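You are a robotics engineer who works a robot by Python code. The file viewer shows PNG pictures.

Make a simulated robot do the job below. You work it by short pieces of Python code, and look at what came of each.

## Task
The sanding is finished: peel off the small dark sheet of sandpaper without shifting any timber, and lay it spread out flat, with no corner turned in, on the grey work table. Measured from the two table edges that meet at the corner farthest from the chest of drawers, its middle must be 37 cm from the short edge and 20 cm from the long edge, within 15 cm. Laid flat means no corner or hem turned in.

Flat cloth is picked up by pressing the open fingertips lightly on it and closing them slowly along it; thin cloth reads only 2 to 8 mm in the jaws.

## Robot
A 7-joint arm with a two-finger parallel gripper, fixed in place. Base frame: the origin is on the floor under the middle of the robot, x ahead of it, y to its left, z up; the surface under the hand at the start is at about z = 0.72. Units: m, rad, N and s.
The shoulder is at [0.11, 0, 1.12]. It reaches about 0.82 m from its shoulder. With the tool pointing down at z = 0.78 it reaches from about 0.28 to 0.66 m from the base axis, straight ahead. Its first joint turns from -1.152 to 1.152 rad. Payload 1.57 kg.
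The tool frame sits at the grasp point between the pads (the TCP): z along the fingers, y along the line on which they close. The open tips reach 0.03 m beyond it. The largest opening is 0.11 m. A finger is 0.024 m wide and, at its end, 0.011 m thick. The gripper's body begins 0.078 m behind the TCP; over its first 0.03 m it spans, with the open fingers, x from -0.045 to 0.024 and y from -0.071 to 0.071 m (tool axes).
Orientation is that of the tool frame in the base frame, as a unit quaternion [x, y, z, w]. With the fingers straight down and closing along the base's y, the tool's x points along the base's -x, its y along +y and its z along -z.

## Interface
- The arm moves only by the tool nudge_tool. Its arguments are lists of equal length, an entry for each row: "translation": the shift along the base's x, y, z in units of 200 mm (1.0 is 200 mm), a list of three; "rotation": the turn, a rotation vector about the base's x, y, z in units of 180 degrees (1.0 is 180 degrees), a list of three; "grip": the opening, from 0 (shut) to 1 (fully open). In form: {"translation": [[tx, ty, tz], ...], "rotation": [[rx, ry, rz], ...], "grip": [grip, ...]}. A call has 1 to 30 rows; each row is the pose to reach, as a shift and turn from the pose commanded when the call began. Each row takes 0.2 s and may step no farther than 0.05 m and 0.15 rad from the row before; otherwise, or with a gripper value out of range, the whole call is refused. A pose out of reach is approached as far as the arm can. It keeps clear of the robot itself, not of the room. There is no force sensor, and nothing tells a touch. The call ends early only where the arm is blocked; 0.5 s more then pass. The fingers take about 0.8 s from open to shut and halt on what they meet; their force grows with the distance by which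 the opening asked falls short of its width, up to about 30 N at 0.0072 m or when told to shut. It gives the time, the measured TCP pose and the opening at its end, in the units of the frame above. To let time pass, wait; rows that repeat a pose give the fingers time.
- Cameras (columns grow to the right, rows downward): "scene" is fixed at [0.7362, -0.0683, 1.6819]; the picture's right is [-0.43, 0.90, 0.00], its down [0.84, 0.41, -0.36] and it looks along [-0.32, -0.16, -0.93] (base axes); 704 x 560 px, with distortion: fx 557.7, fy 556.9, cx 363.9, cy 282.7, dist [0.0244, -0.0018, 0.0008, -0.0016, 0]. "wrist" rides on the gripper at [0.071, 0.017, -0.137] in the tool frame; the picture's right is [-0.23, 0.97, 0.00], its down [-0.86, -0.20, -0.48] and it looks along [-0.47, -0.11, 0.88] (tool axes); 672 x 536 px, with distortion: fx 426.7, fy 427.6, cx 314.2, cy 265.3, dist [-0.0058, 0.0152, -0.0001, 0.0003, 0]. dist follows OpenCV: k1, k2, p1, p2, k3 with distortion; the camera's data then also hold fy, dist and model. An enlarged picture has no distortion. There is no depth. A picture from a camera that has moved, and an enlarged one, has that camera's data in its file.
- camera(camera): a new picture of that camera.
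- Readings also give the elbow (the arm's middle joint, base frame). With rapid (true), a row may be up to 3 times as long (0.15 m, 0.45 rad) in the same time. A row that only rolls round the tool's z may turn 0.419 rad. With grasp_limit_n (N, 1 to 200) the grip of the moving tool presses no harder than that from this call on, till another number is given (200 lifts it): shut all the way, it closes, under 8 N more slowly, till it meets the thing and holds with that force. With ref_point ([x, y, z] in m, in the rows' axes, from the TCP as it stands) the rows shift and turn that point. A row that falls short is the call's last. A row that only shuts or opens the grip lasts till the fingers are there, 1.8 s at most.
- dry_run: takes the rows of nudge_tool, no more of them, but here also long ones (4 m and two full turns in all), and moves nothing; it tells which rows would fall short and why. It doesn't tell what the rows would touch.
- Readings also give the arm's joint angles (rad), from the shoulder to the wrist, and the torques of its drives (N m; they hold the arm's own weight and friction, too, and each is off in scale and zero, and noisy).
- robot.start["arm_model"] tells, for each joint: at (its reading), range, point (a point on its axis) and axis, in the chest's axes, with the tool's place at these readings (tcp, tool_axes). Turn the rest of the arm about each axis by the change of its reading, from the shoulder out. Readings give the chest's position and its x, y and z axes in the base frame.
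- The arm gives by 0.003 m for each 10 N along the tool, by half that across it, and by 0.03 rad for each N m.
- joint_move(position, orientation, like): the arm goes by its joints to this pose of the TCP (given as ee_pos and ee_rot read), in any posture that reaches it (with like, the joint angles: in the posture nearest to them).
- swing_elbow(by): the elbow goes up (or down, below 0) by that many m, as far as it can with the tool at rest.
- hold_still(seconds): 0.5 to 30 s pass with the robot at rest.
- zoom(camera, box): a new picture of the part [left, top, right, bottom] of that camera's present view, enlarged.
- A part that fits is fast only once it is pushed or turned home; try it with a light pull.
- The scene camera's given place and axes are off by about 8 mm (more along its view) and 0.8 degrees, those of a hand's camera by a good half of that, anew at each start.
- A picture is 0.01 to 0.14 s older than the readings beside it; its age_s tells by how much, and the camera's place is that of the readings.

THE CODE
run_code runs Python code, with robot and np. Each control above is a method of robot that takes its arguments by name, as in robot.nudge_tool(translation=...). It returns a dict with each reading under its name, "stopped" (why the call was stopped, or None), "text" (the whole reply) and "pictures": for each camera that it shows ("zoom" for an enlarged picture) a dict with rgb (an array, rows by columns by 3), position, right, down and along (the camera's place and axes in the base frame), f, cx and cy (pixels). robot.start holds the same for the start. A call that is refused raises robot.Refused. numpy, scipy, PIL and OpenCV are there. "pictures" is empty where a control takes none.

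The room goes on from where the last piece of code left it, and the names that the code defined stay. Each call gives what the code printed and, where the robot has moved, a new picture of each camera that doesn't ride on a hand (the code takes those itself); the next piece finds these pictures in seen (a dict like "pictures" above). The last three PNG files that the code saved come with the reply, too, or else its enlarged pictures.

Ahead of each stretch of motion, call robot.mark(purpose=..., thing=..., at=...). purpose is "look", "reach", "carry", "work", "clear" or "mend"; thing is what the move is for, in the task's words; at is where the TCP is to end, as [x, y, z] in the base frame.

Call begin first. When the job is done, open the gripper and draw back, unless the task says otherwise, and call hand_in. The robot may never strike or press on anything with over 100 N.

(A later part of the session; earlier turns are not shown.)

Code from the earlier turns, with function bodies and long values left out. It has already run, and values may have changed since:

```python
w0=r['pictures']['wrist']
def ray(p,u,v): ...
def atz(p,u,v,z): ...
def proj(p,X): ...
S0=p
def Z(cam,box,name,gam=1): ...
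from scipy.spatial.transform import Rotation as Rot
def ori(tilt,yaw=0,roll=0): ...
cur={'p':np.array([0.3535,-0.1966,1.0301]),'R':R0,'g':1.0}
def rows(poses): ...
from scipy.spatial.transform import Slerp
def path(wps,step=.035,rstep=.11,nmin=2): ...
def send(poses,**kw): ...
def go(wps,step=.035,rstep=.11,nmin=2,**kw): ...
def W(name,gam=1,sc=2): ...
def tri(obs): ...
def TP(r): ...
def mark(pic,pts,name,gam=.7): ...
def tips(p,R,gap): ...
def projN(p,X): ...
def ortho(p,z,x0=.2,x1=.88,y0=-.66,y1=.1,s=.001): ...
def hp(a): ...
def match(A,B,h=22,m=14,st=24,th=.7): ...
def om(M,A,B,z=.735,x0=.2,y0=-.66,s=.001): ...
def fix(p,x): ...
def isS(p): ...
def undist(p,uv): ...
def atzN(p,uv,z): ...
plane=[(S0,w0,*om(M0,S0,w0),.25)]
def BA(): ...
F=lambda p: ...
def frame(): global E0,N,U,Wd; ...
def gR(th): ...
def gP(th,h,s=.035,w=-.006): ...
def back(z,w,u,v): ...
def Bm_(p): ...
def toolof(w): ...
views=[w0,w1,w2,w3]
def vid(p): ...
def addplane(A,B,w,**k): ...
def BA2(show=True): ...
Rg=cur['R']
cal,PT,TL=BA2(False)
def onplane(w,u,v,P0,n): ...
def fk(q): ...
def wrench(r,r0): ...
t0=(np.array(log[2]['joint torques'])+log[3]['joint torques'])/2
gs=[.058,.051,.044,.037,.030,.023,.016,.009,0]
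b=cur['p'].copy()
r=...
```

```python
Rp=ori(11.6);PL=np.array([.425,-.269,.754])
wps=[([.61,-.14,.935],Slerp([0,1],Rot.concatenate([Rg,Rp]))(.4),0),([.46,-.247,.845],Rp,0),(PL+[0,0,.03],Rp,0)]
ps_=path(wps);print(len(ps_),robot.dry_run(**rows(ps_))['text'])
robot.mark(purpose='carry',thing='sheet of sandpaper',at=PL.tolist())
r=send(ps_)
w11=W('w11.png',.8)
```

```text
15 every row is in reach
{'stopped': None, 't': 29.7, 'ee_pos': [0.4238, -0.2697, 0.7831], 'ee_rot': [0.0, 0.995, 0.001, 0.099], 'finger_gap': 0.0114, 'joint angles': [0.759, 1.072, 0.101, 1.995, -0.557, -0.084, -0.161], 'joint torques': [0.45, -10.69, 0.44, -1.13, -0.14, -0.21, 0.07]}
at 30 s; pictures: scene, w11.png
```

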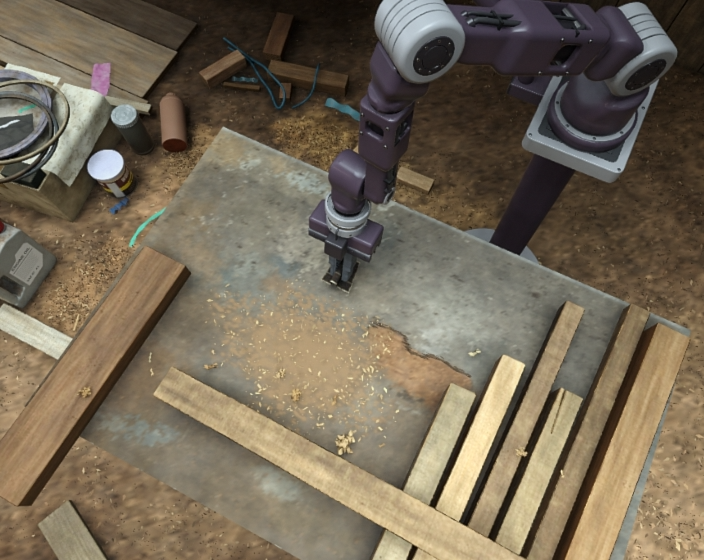

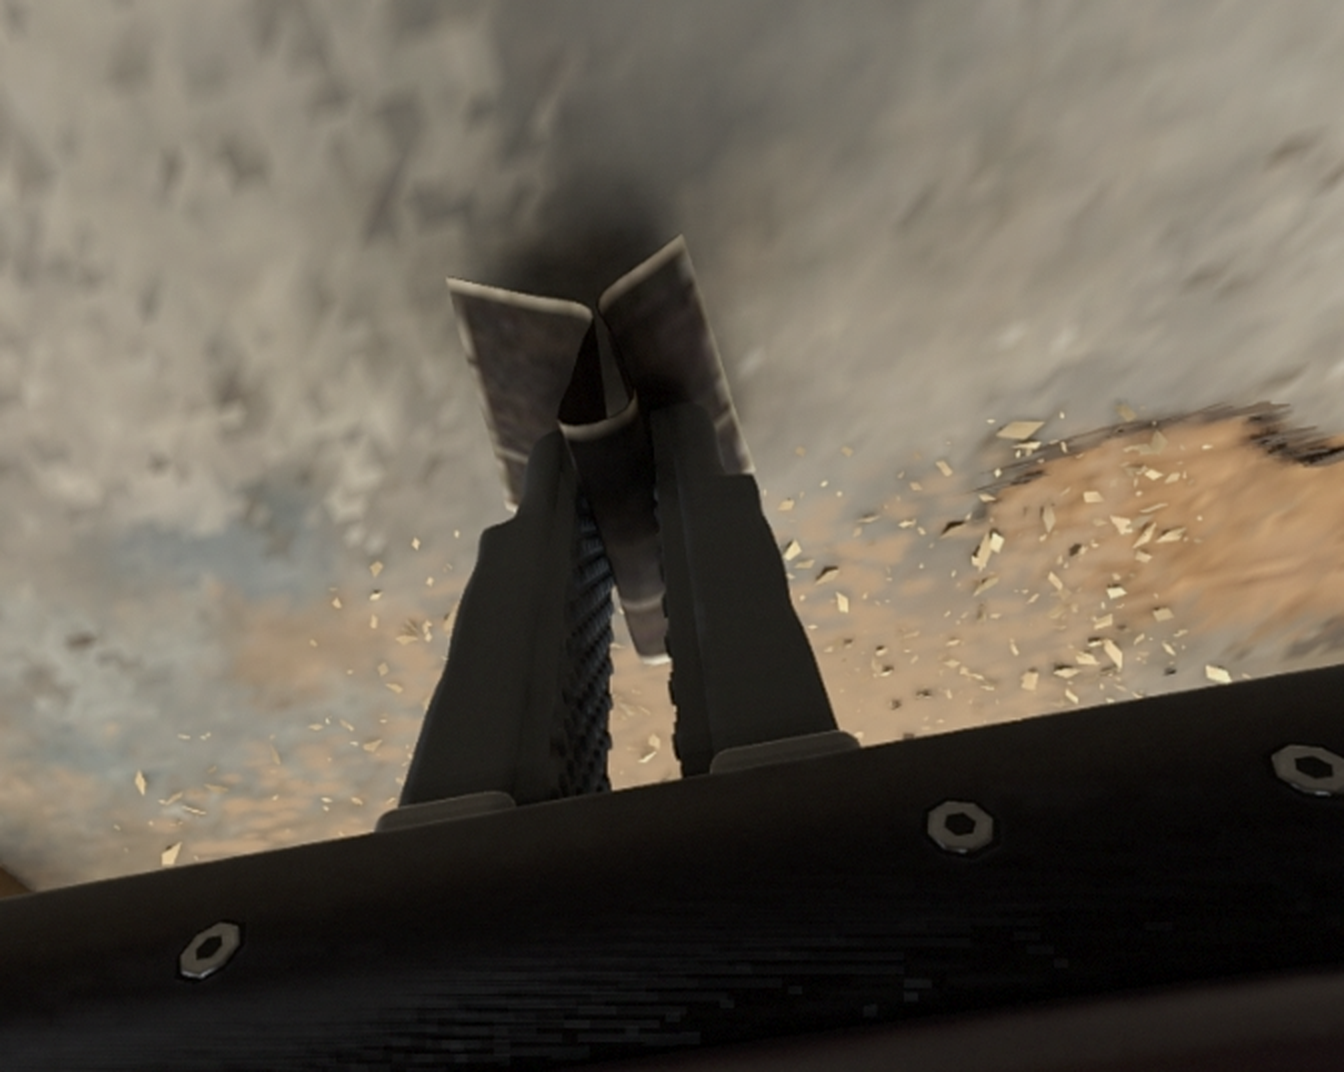

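```python
views.append(w11);tfree=np.array(r['joint torques'])
for A in (S0,w0):
    M,a,b=addplane(A,w11,1,h=14,m=6,st=12,th=.85);d=M[:,:2]-M[:,2:4];k=np.linalg.norm(d-np.median(d,0),axis=1)<2;M=M[k];print(len(M),np.median(d,0))
    plane.append((A,w11,*om(M,a,b,cal[12]),.3))
cal,PT,TL=BA2(False);print(TL[-1][0],cur['p'])
```

```text
110 [ 1.59096032 -0.86862552]
88 [ 1.14685445 -0.28514136]

 [-5.700e-03  6.100e-03 -1.310e-02 -2.100e-03 -3.000e-04 -1.130e-02
 -2.000e-03 -1.900e-03  1.090e-02  1.140e-02  7.100e-03 -2.000e-04
  7.206e-01  1.170e-02  9.000e-04  2.890e-02] 
 [[ 0.0002 -0.0001 -0.0001  0.0003  0.0002  0.0006]
 [ 0.0004  0.     -0.0002  0.0012  0.0003  0.0001]
 [ 0.0004  0.0003  0.0003 -0.0003 -0.0002  0.0003]
 [-0.001  -0.0014  0.0001  0.0006 -0.0009  0.0003]
 [-0.0001  0.001   0.0007 -0.0013  0.0007 -0.0009]
 [-0.0002  0.0004 -0.0004  0.0004  0.0005 -0.0001]] 
sd [0.0022 0.0025 0.0021 0.0027 0.0024 0.0021 0.0004 0.0006 0.001  0.0023
 0.0022 0.0017 0.0014 0.0002 0.0002 0.0009] [0.0009 0.0006 0.0012 0.0009 0.0007 0.0011]
[ 0.42265292 -0.26999037  0.78417634] [ 0.425 -0.269  0.784]
at 30 s; pictures: none, as the robot has not moved
```

```python
robot.mark(purpose='carry',thing='sheet of sandpaper',at=[.425,-.269,.753])
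r=send([([.425,-.269,z],Rp,0) for z in (.777,.768,.761,.756,.753)])
print(np.array(r['joint torques'])-tfree)
w12=W('w12.png',.7)
```

```text
{'stopped': None, 't': 31.1, 'ee_pos': [0.4251, -0.2686, 0.7533], 'ee_rot': [0.0, 0.995, 0.001, 0.1], 'finger_gap': 0.0114, 'joint angles': [0.733, 1.159, 0.066, 1.951, -0.541, -0.138, -0.168], 'joint torques': [0.35, -8.68, -0.2, -0.2, 0.01, -0.03, 0.01]}
[-0.1   2.01 -0.64  0.93  0.15  0.18 -0.06]
at 31 s; pictures: scene, w12.png
```

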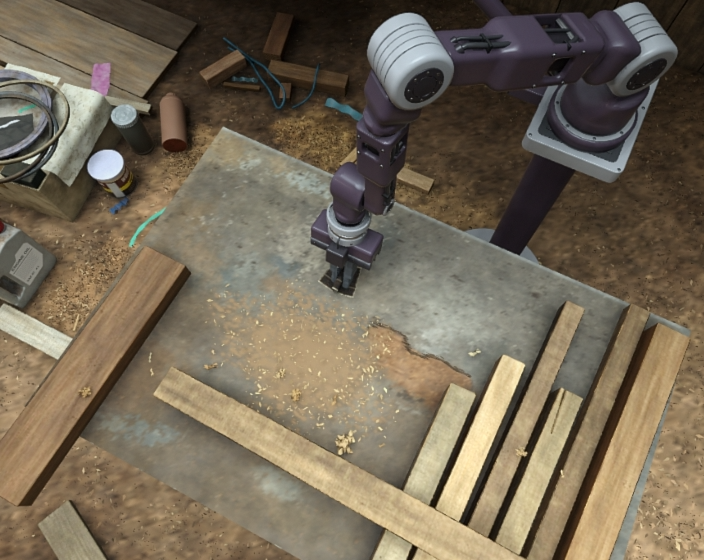

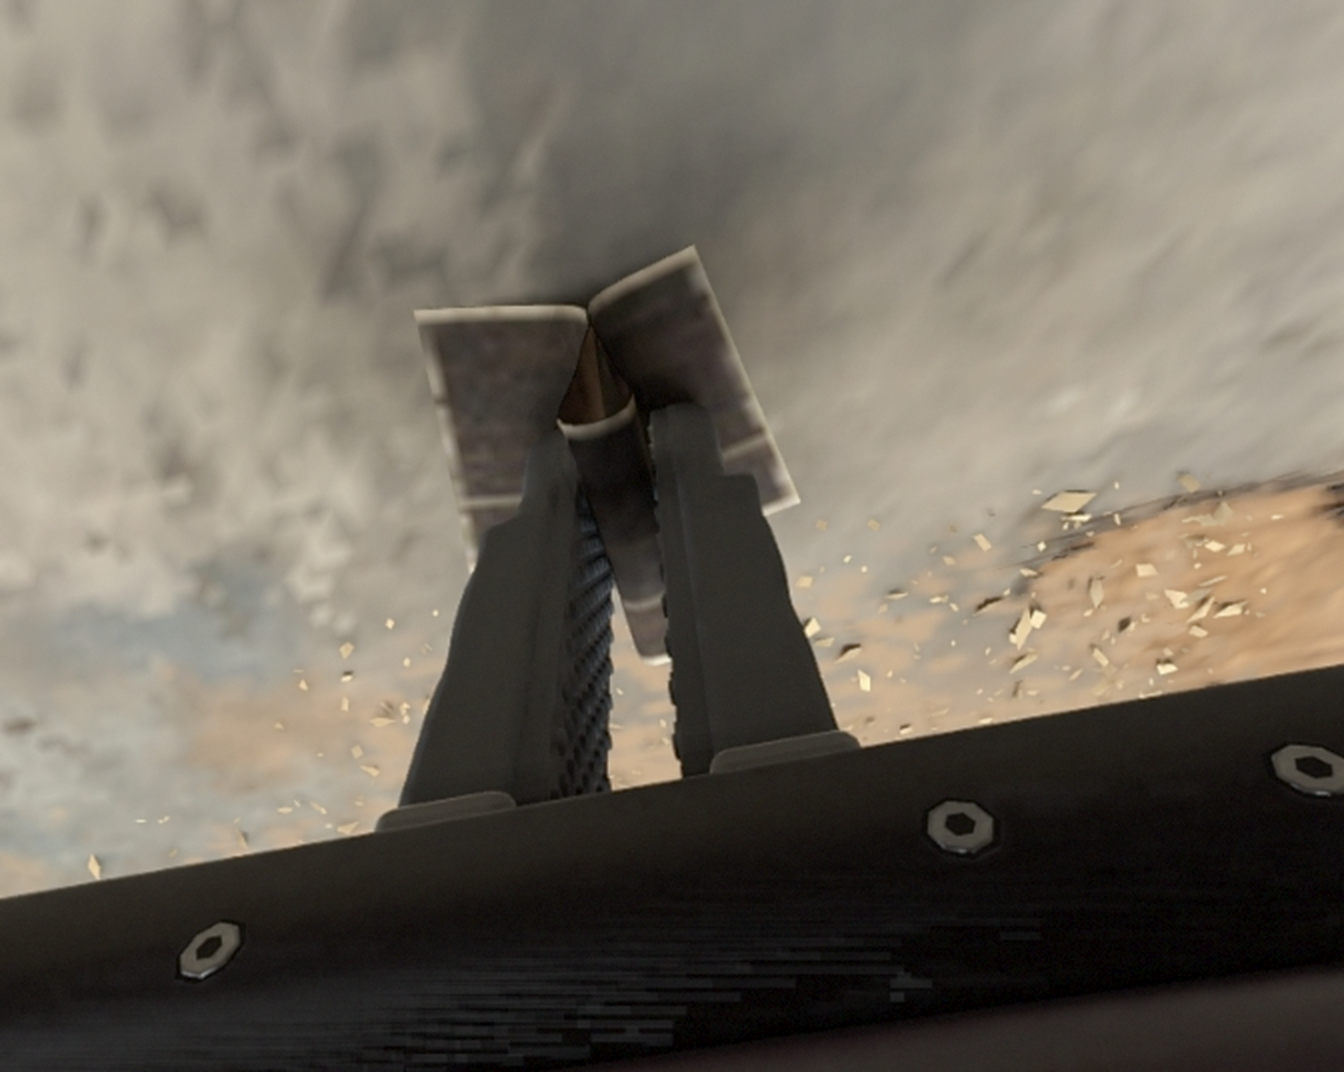

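```python
robot.mark(purpose='work',thing='sheet of sandpaper',at=[.425,-.269,.753])
r=send([([.425,-.269,.753],Rp,g/.11) for g in (.016,.024,.034,.044,.054,.064,.074,.083,.09)])
print(np.array(r['joint torques'])-tfree)
w13=W('w13.png',.7)
```

```text
{'stopped': None, 't': 33.8, 'ee_pos': [0.4253, -0.2691, 0.754], 'ee_rot': [-0.001, 0.995, -0.001, 0.1], 'finger_gap': 0.0897, 'joint angles': [0.724, 1.162, 0.059, 1.953, -0.536, -0.147, -0.169], 'joint torques': [0.45, -10.22, 0.13, -0.83, -0.11, -0.15, 0.05]}
[ 0.    0.47 -0.31  0.3   0.03  0.06 -0.02]
at 34 s; pictures: scene, w13.png
```

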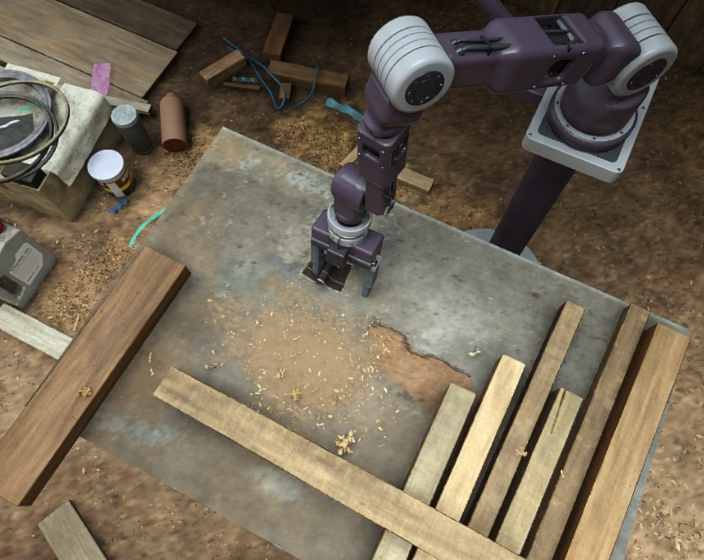

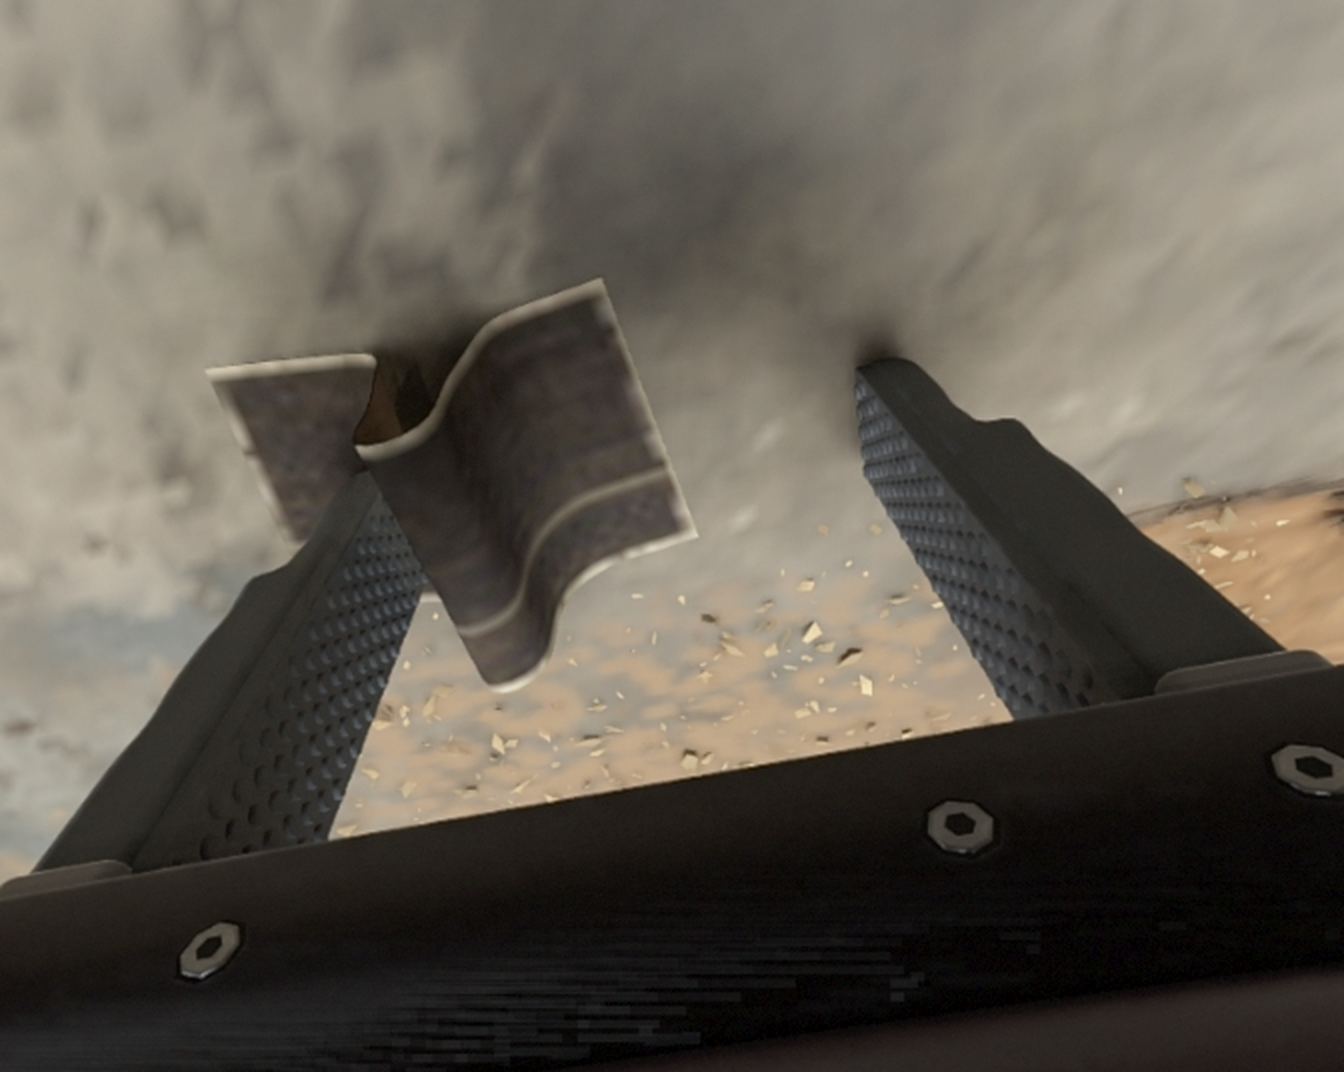

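```python
w13b=W('w13.png',.7,1)
print(np.abs(w13b['rgb'].astype(float)-w13['rgb']).mean())
P,R=toolof(w13);print(P,cur['p'])
for n,(u,v) in dict(Lnear=(205,370),Lfold=(375,353),Rfold=(490,320),Rnear=(603,278),Rfar=(697,536),Rfoldfar=(590,570),Ltip=(365,474),Rtip=(858,367)).items():
    print(n,atz(F(w13),u/2,v/2,.722).round(4))
sz=Z('scene',[285,240,395,328],'a.png',.7)
wz=Z('wrist',[90,120,370,360],'b.png',.55)
```

```text
2.351980795427624
[ 0.42368885 -0.26819199  0.75260495] [ 0.425 -0.269  0.753]
Lnear [ 0.3895 -0.338   0.722 ]
Lfold [ 0.3937 -0.3073  0.722 ]
Rfold [ 0.3926 -0.2854  0.722 ]
Rnear [ 0.3899 -0.2643  0.722 ]
Rfar [ 0.4507 -0.2582  0.722 ]
Rfoldfar [ 0.4542 -0.2828  0.722 ]
Ltip [ 0.4179 -0.3197  0.722 ]
Rtip [ 0.418  -0.2219  0.722 ]
at 34 s; pictures: w13.png, a.png, b.png
```

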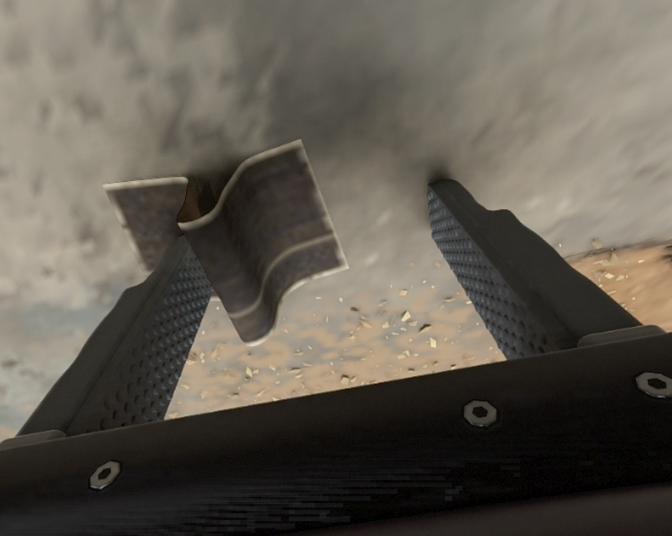

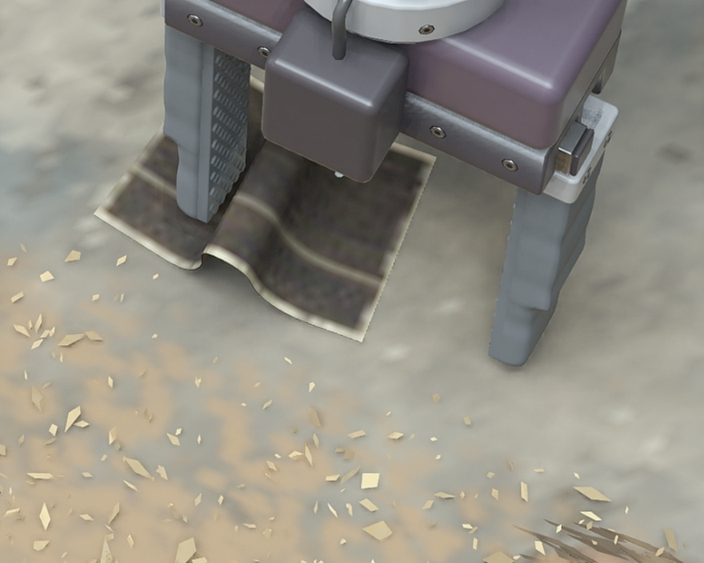

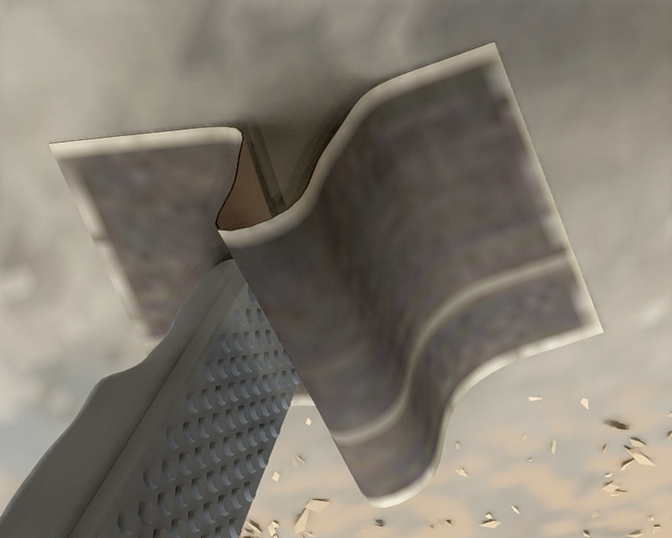

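```python
Rq=ori(11.6,4);Rh=ori(11.6,2);g=.045/.11;yc=-.2975
robot.mark(purpose='mend',thing='sheet of sandpaper',at=[.425,yc,.75])
r=send([([.425,-.270,.758],Rp,.09/.11),([.425,-.281,.762],Rh,.085/.11),([.425,-.293,.762],Rq,.063/.11),([.425,yc,.762],Rq,g),([.425,yc,.761],Rq,g),([.425,yc,.758],Rq,g),([.425,yc,.754],Rq,g),([.425,yc,.7495],Rq,g)])
print(np.array(r['joint torques'])-tfree)
w14=W('w14.png',.7)
```

```text
{'stopped': None, 't': 36.2, 'ee_pos': [0.4249, -0.2993, 0.753], 'ee_rot': [-0.036, 0.994, 0.001, 0.102], 'finger_gap': 0.0434, 'joint angles': [0.852, 1.18, 0.141, 1.861, -0.658, -0.037, -0.218], 'joint torques': [0.22, -7.77, 0.78, -0.24, -0.05, 0.3, 0.03]}
[-0.23  2.92  0.34  0.89  0.09  0.51 -0.04]
at 36 s; pictures: scene, w14.png
```

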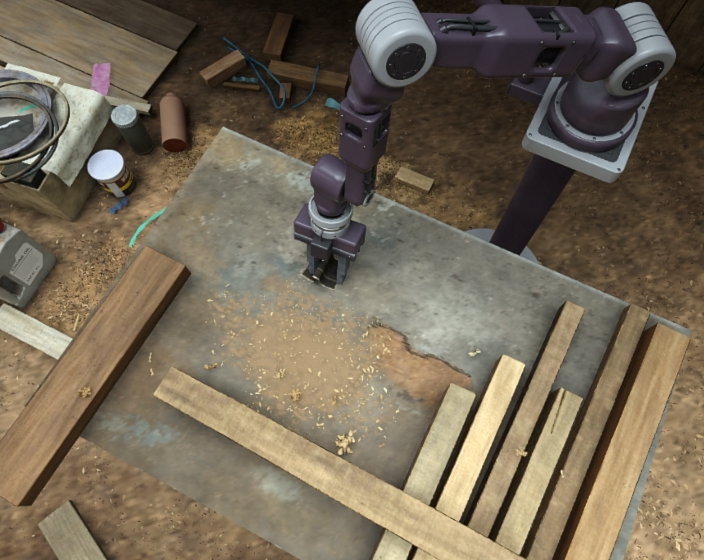

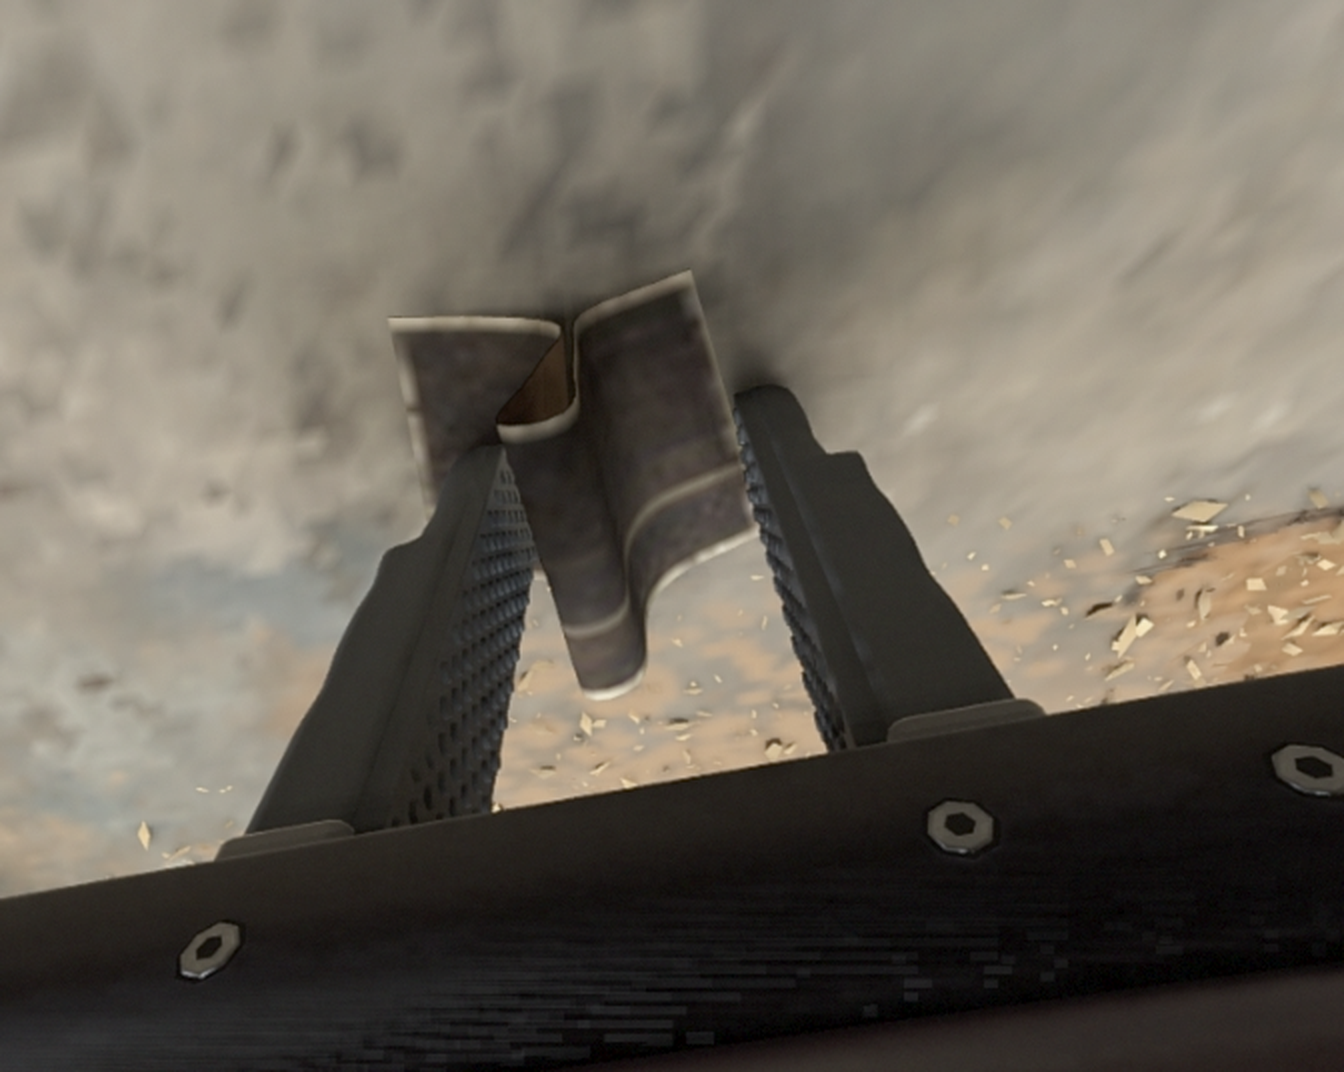

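```python
P,R=toolof(w14);print(P,cur['p'])
for n,(u,v) in dict(Lnear=(387,318),Lfold=(558,322),Rfold=(580,315),Rnear=(691,270),Rfar=(755,538),Rfoldfar=(655,588),Rtip=(736,394)).items():
    print(n,atz(F(w14),u/2,v/2,.722).round(4))
sz2=Z('scene',[285,240,365,304],'a.png',.6)
wz2=Z('wrist',[170,120,430,360],'b.png',.55)
print(tri([(F(sz),363,341),(F(w13),348.5,268)]),tri([(F(sz),436,157),(F(w13),301.5,139)]),atz(F(sz),95,213,.722))
```

```text
[ 0.42415789 -0.29832494  0.75208577] [ 0.425  -0.2975  0.7495]
Lnear [ 0.3908 -0.3352  0.722 ]
Lfold [ 0.3966 -0.306   0.722 ]
Rfold [ 0.396 -0.302  0.722]
Rnear [ 0.3911 -0.2818  0.722 ]
Rfar [ 0.453  -0.2742  0.722 ]
Rfoldfar [ 0.4636 -0.2974  0.722 ]
Rtip [ 0.4167 -0.2759  0.722 ]
(array([ 0.4513269 , -0.25776354,  0.7211619 ]), [0.0004, 0.0004]) (array([ 0.39028378, -0.26435796,  0.72101006]), [0.0, 0.0]) [ 0.45099323 -0.34566883  0.722     ]
at 36 s; pictures: a.png, b.png
```

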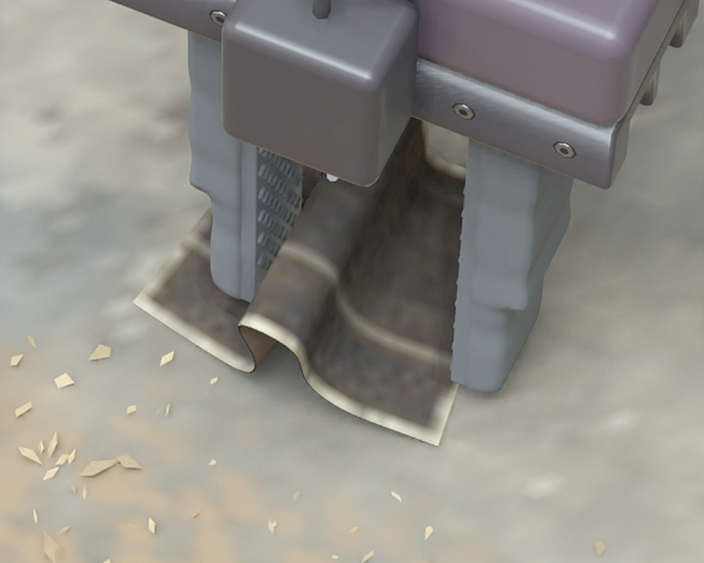

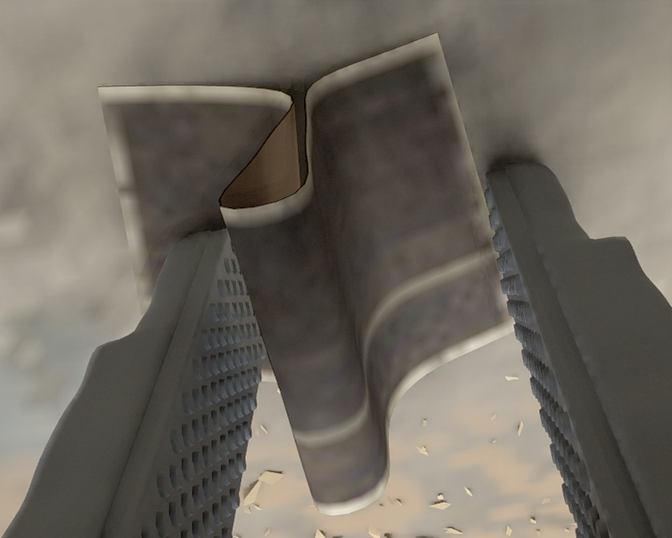

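```python
robot.mark(purpose='mend',thing='sheet of sandpaper',at=[.425,yc,.765])
r=send([([.425,yc,z],Rq,g) for z in (.757,.765)])
w15=W('w15.png',.7)
sz3=Z('scene',[285,240,365,304],'a.png',.6)
```

```text
{'stopped': None, 't': 37.6, 'ee_pos': [0.4233, -0.2977, 0.7653], 'ee_rot': [-0.036, 0.994, 0.001, 0.101], 'finger_gap': 0.0448, 'joint angles': [0.86, 1.143, 0.154, 1.883, -0.658, -0.017, -0.218], 'joint torques': [0.13, -10.4, 0.52, -1.37, -0.14, -0.26, 0.05]}
at 38 s; pictures: scene, w15.png, a.png
```

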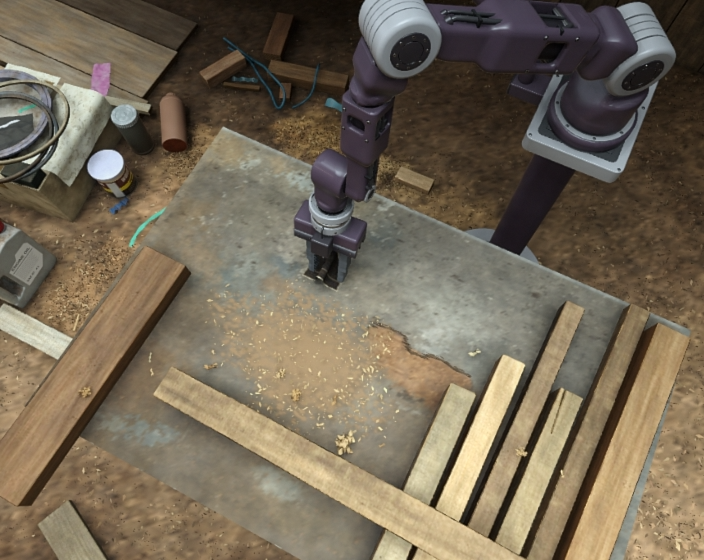

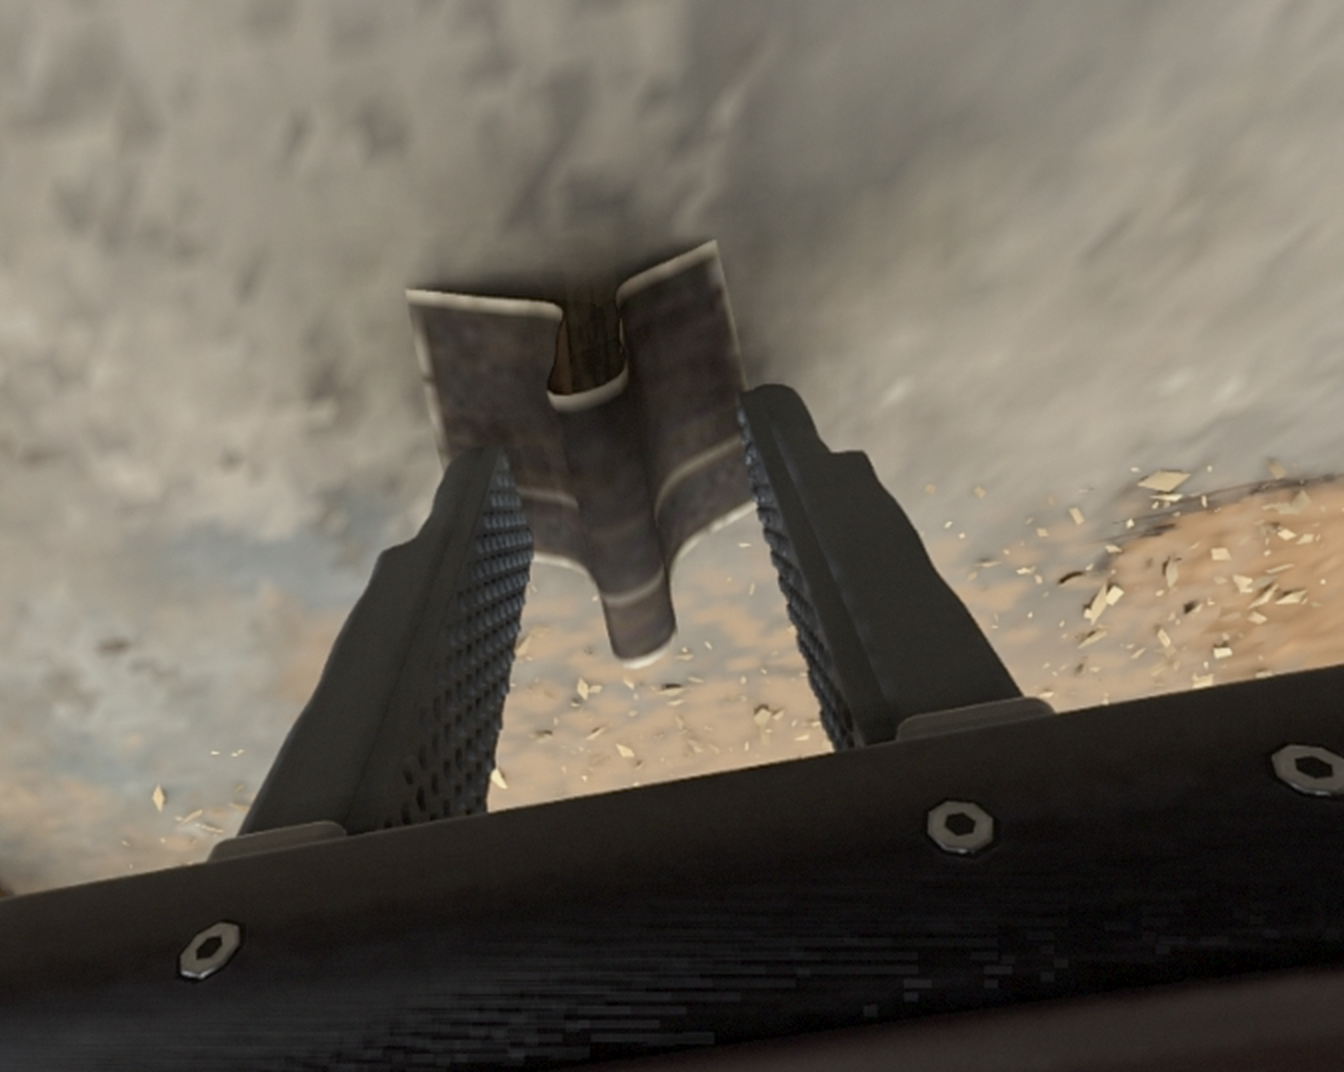

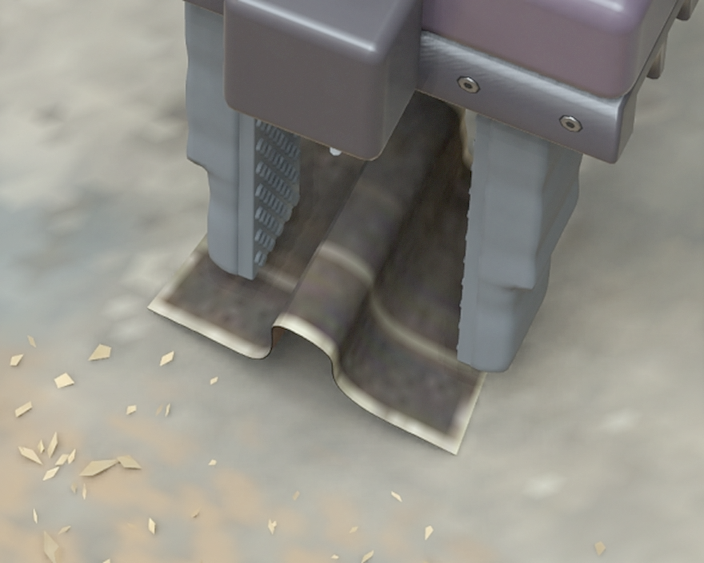

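```python
wz3=Z('wrist',[180,100,420,350],'b.png',.55)
P,R=toolof(w15);print(P,[ (P+R.apply([.012,s*.0225,.03])).round(4) for s in(-1,1)])
for n,(u,v) in dict(Lnear=(406,289),Rnear=(716,239)).items(): print(n,atz(F(w15),u/2,v/2,.721).round(4))
for n,(u,v) in dict(Lfar=(148,308),Rfar=(456,455)).items(): print(n,atz(F(sz3),u,v,.721).round(4))
def onx(p,u,v,P0,n):
    o,d=ray(F(p),u,v);return o+d*((P0-o)@n)/(d@n)
a=atz(F(w15),203,144.5,.721);b_=atz(F(w15),358,119.5,.721);n=np.cross(b_-a,[0,0,1])
for u,v in [(480,295),(558,305),(556,345),(547,390),(570,400),(600,390),(626,368),(622,330),(620,290),(665,262)]: print(onx(w15,u/2,v/2,a,n).round(4))
print(tri([(F(sz3),277,326),(F(w15),308,330)]),tri([(F(sz3),330,356),(F(w15),337,320)]))
```

```text
[ 0.42354872 -0.29748243  0.76539248] [array([ 0.4195, -0.3205,  0.7337]), array([ 0.4163, -0.2756,  0.7335])]
Lnear [ 0.3912 -0.3335  0.721 ]
Rnear [ 0.3915 -0.2749  0.721 ]
Lfar [ 0.4521 -0.3409  0.721 ]
Rfar [ 0.4525 -0.2669  0.721 ]
[ 0.3913 -0.3186  0.7293]
[ 0.3914 -0.3042  0.7387]
[ 0.3914 -0.3042  0.7532]
[ 0.3914 -0.3053  0.7668]
[ 0.3914 -0.3019  0.7706]
[ 0.3914 -0.2976  0.7691]
[ 0.3914 -0.2936  0.7639]
[ 0.3914 -0.2937  0.7516]
[ 0.3914 -0.2934  0.7366]
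[ 0.3915 -0.2849  0.7278]
(array([ 0.45610511, -0.30479317,  0.76118585]), [0.0005, 0.0005]) (array([ 0.4561343 , -0.29288683,  0.75794517]), [0.0006, 0.0006])
at 38 s; pictures: b.png
```

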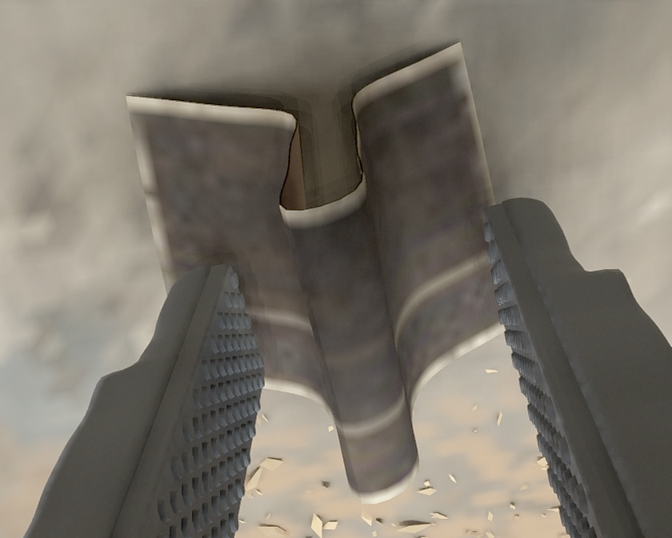

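```python
yc=-.3015;g=.033/.11
robot.mark(purpose='mend',thing='sheet of sandpaper',at=[.426,yc,.749])
r=send([([.426,-.300,.768],Rq,.039/.11),([.426,yc,.768],Rq,g)],grasp_limit_n=200)
w16=W('a.png',.7,1)
if abs(r['finger_gap']-.033)<.003:
    r=send([([.426,yc,z],Rq,g) for z in (.763,.758,.754,.751,.7485)])
    print(np.array(r['joint torques'])-tfree)
w17=W('w17.png',.7)
```

```text
{'stopped': None, 't': 38.5, 'ee_pos': [0.4251, -0.3008, 0.7676], 'ee_rot': [-0.036, 0.994, 0.001, 0.101], 'finger_gap': 0.0331, 'joint angles': [0.876, 1.14, 0.171, 1.873, -0.667, 0.003, -0.22], 'joint torques': [-0.3, -10.36, 0.38, -1.34, -0.04, -0.33, 0.08]}
{'stopped': None, 't': 39.7, 'ee_pos': [0.4247, -0.3011, 0.7521], 'ee_rot': [-0.036, 0.994, 0.002, 0.101], 'finger_gap': 0.0333, 'joint angles': [0.864, 1.182, 0.155, 1.845, -0.665, -0.016, -0.222], 'joint torques': [0.35, -5.95, 0.37, -0.6, -0.15, 0.07, 0.03]}
[-0.1   4.74 -0.07  0.53 -0.01  0.28 -0.04]
at 40 s; pictures: scene, a.png, w17.png
```

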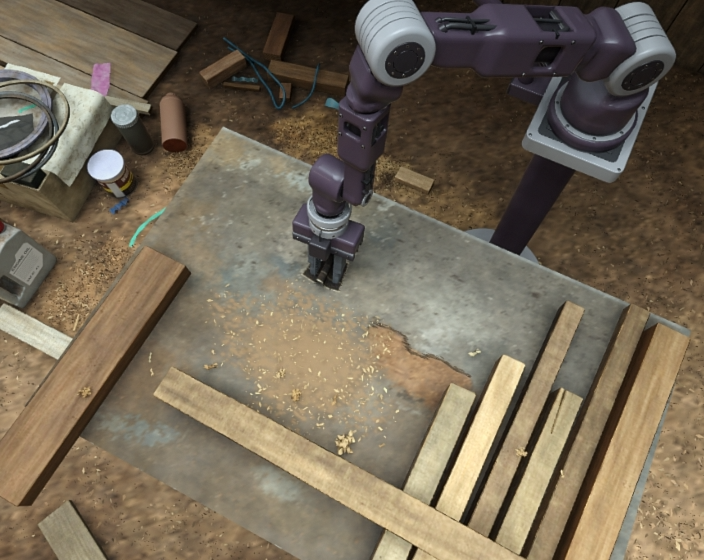

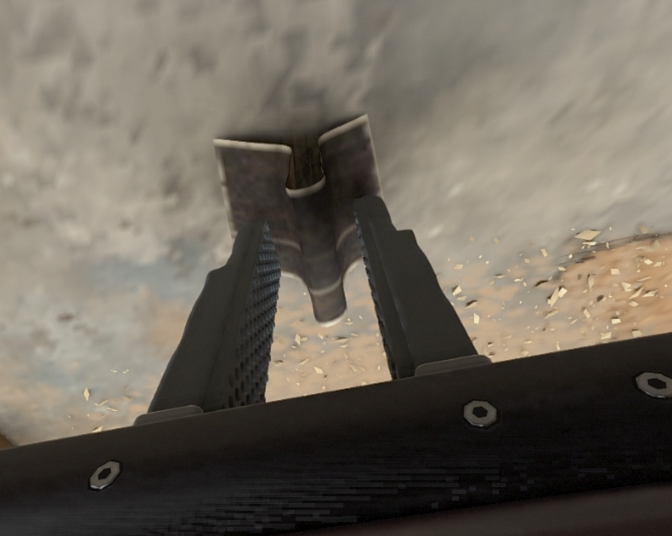

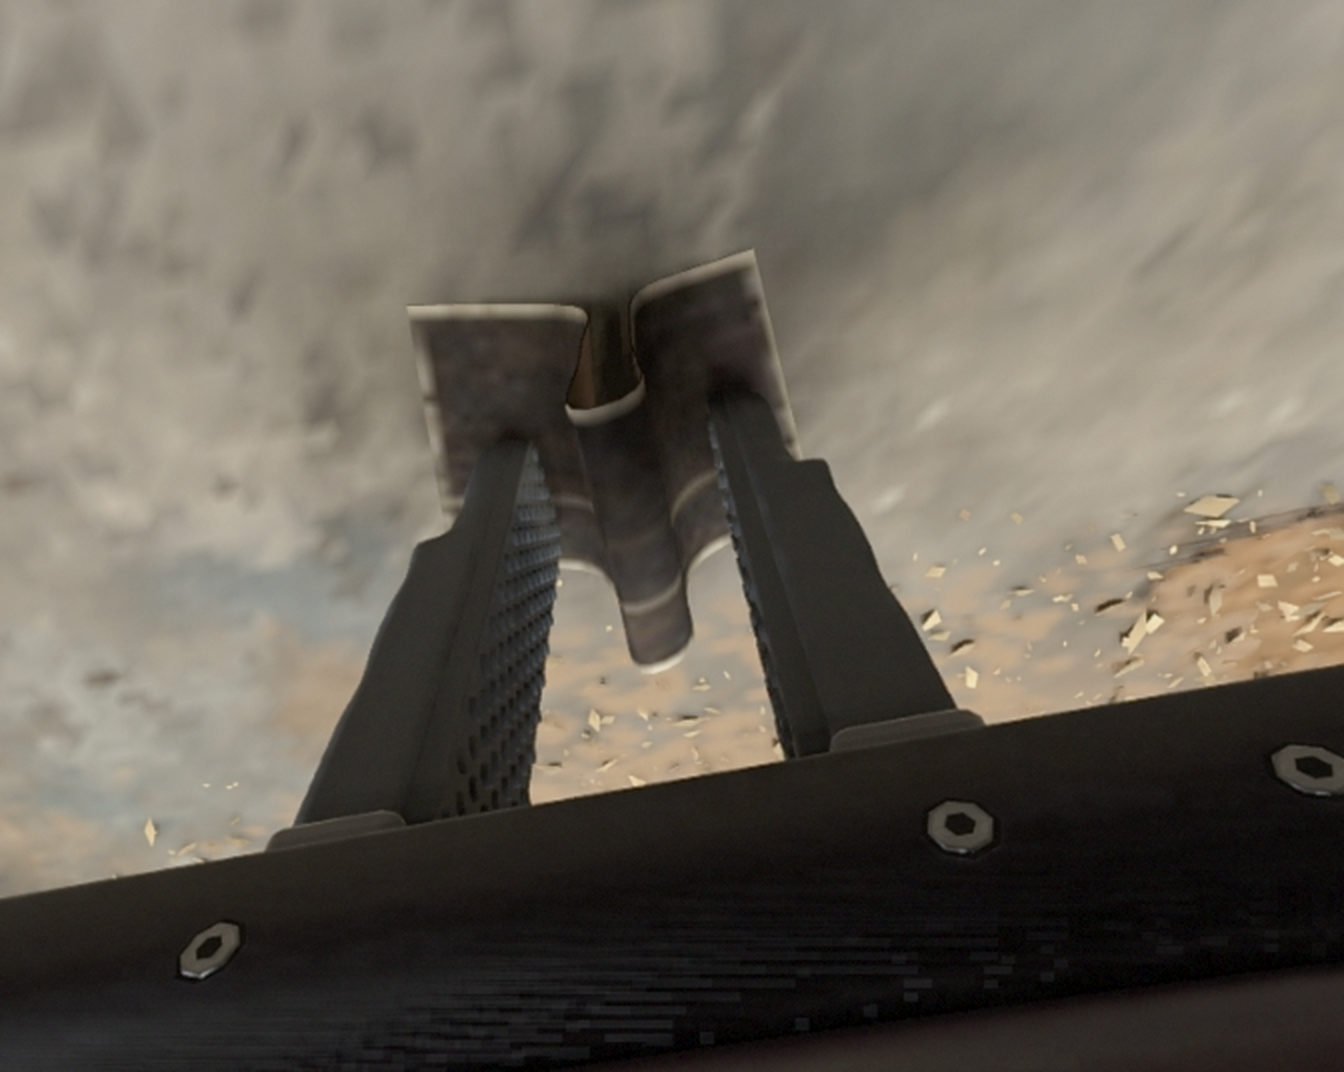

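```python
robot.mark(purpose='work',thing='sheet of sandpaper',at=[.426,yc,.749])
r=send([([.426,yc,.7485],Rq,g/.11) for g in (.039,.046,.053,.060,.067,.074,.080,.086,.091)])
print(np.array(r['joint torques'])-tfree)
w18=W('w18.png',.7)
sz4=Z('scene',[285,240,365,304],'a.png',.6)
```

```text
{'stopped': None, 't': 43.7, 'ee_pos': [0.4256, -0.3012, 0.7527], 'ee_rot': [-0.036, 0.994, 0.004, 0.102], 'finger_gap': 0.0901, 'joint angles': [0.876, 1.183, 0.164, 1.843, -0.67, -0.012, -0.225], 'joint torques': [-0.46, -5.76, 0.34, 0.79, 0.0, 0.35, 0.03]}
[-0.91  4.93 -0.1   1.92  0.14  0.56 -0.04]
at 44 s; pictures: scene, w18.png, a.png
```

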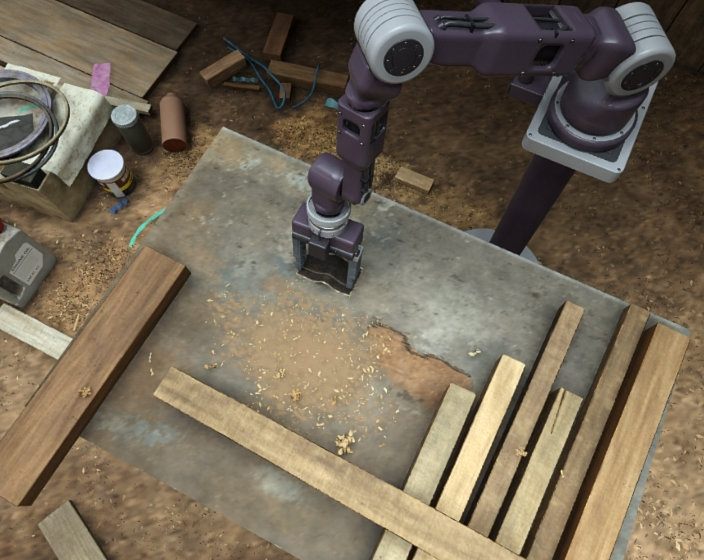

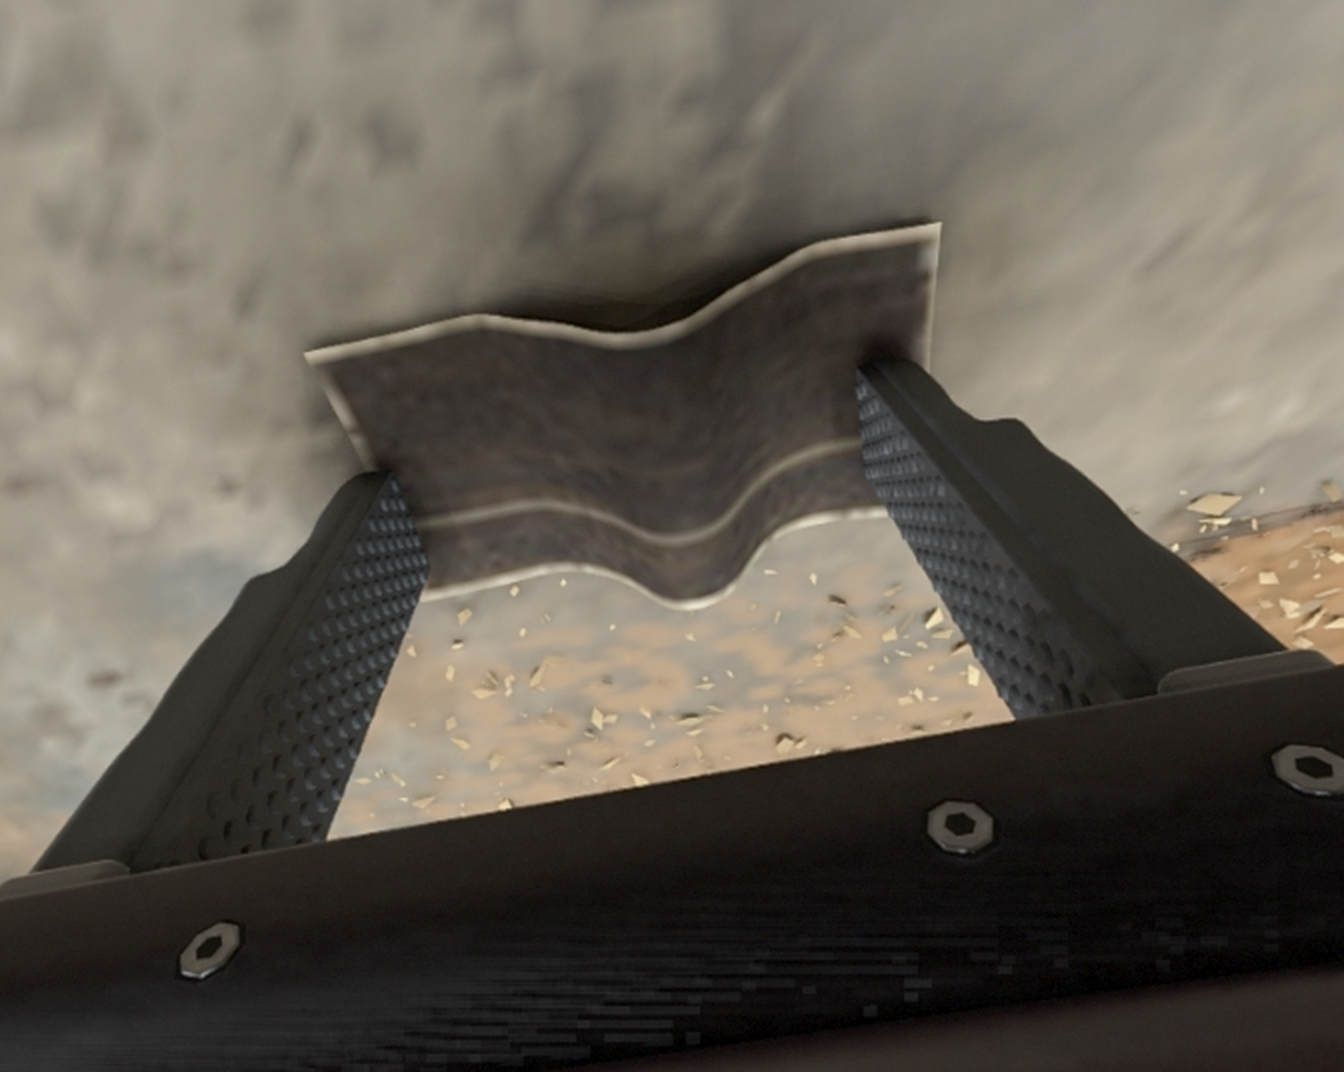

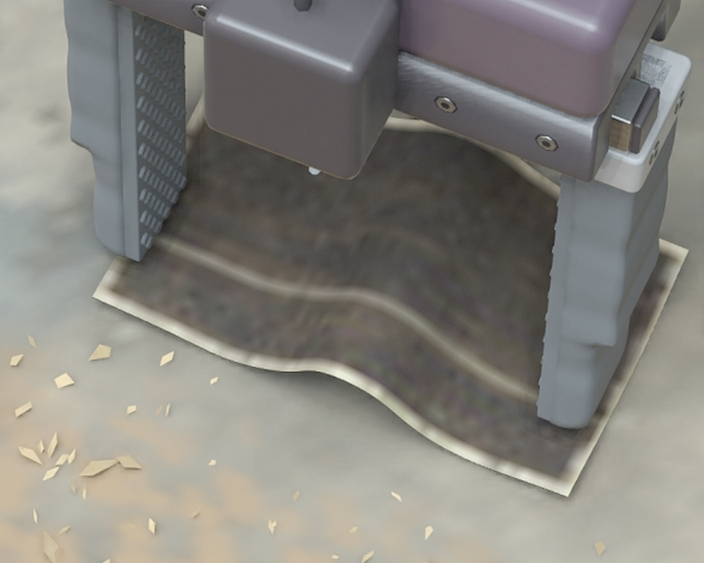

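```python
a=atz(F(w18),152,176,.722);b_=atz(F(w18),470.5,111,.722);n=np.cross(b_-a,[0,0,1]);print(a,b_)
top=onx(w18,315,170,a,n);print(top,tri([(F(sz4),335,368),(F(w18),345,304)]),atz(F(sz4),93,296,.722),atz(F(sz4),569,497,.722))
Rv=ori(0,4);yr=-.294
robot.mark(purpose='mend',thing='sheet of sandpaper',at=[.421,yr,.795])
r=send([([.426,yc,.756],Rq,.091/.11),([.425,yc,.770],ori(10,4),.091/.11),([.424,-.299,.786],ori(6,4),.091/.11),([.422,-.296,.795],ori(2,4),.06/.11),([.421,yr,.797],Rv,.03/.11),([.421,yr,.797],Rv,.006/.11)])
w19=W('w19.png',.7)
sz5=Z('scene',[285,240,365,304],'a.png',.6)
```

```text
[ 0.39605019 -0.35517351  0.722     ] [ 0.39159451 -0.24341616  0.722     ]
[ 0.393745   -0.29735477  0.74171873] (array([ 0.4529932 , -0.29401717,  0.74194241]), [0.0001, 0.0001]) [ 0.45518117 -0.35246133  0.722     ] [ 0.45059699 -0.24113936  0.722     ]
{'stopped': None, 't': 45.6, 'ee_pos': [0.4208, -0.2935, 0.796], 'ee_rot': [-0.037, 0.999, -0.002, 0.0], 'finger_gap': 0.0072, 'joint angles': [0.838, 1.079, 0.251, 1.813, -0.721, 0.342, -0.099], 'joint torques': [0.17, -10.99, 0.72, -1.47, -0.2, 0.0, 0.03]}
at 46 s; pictures: scene, w19.png, a.png
```

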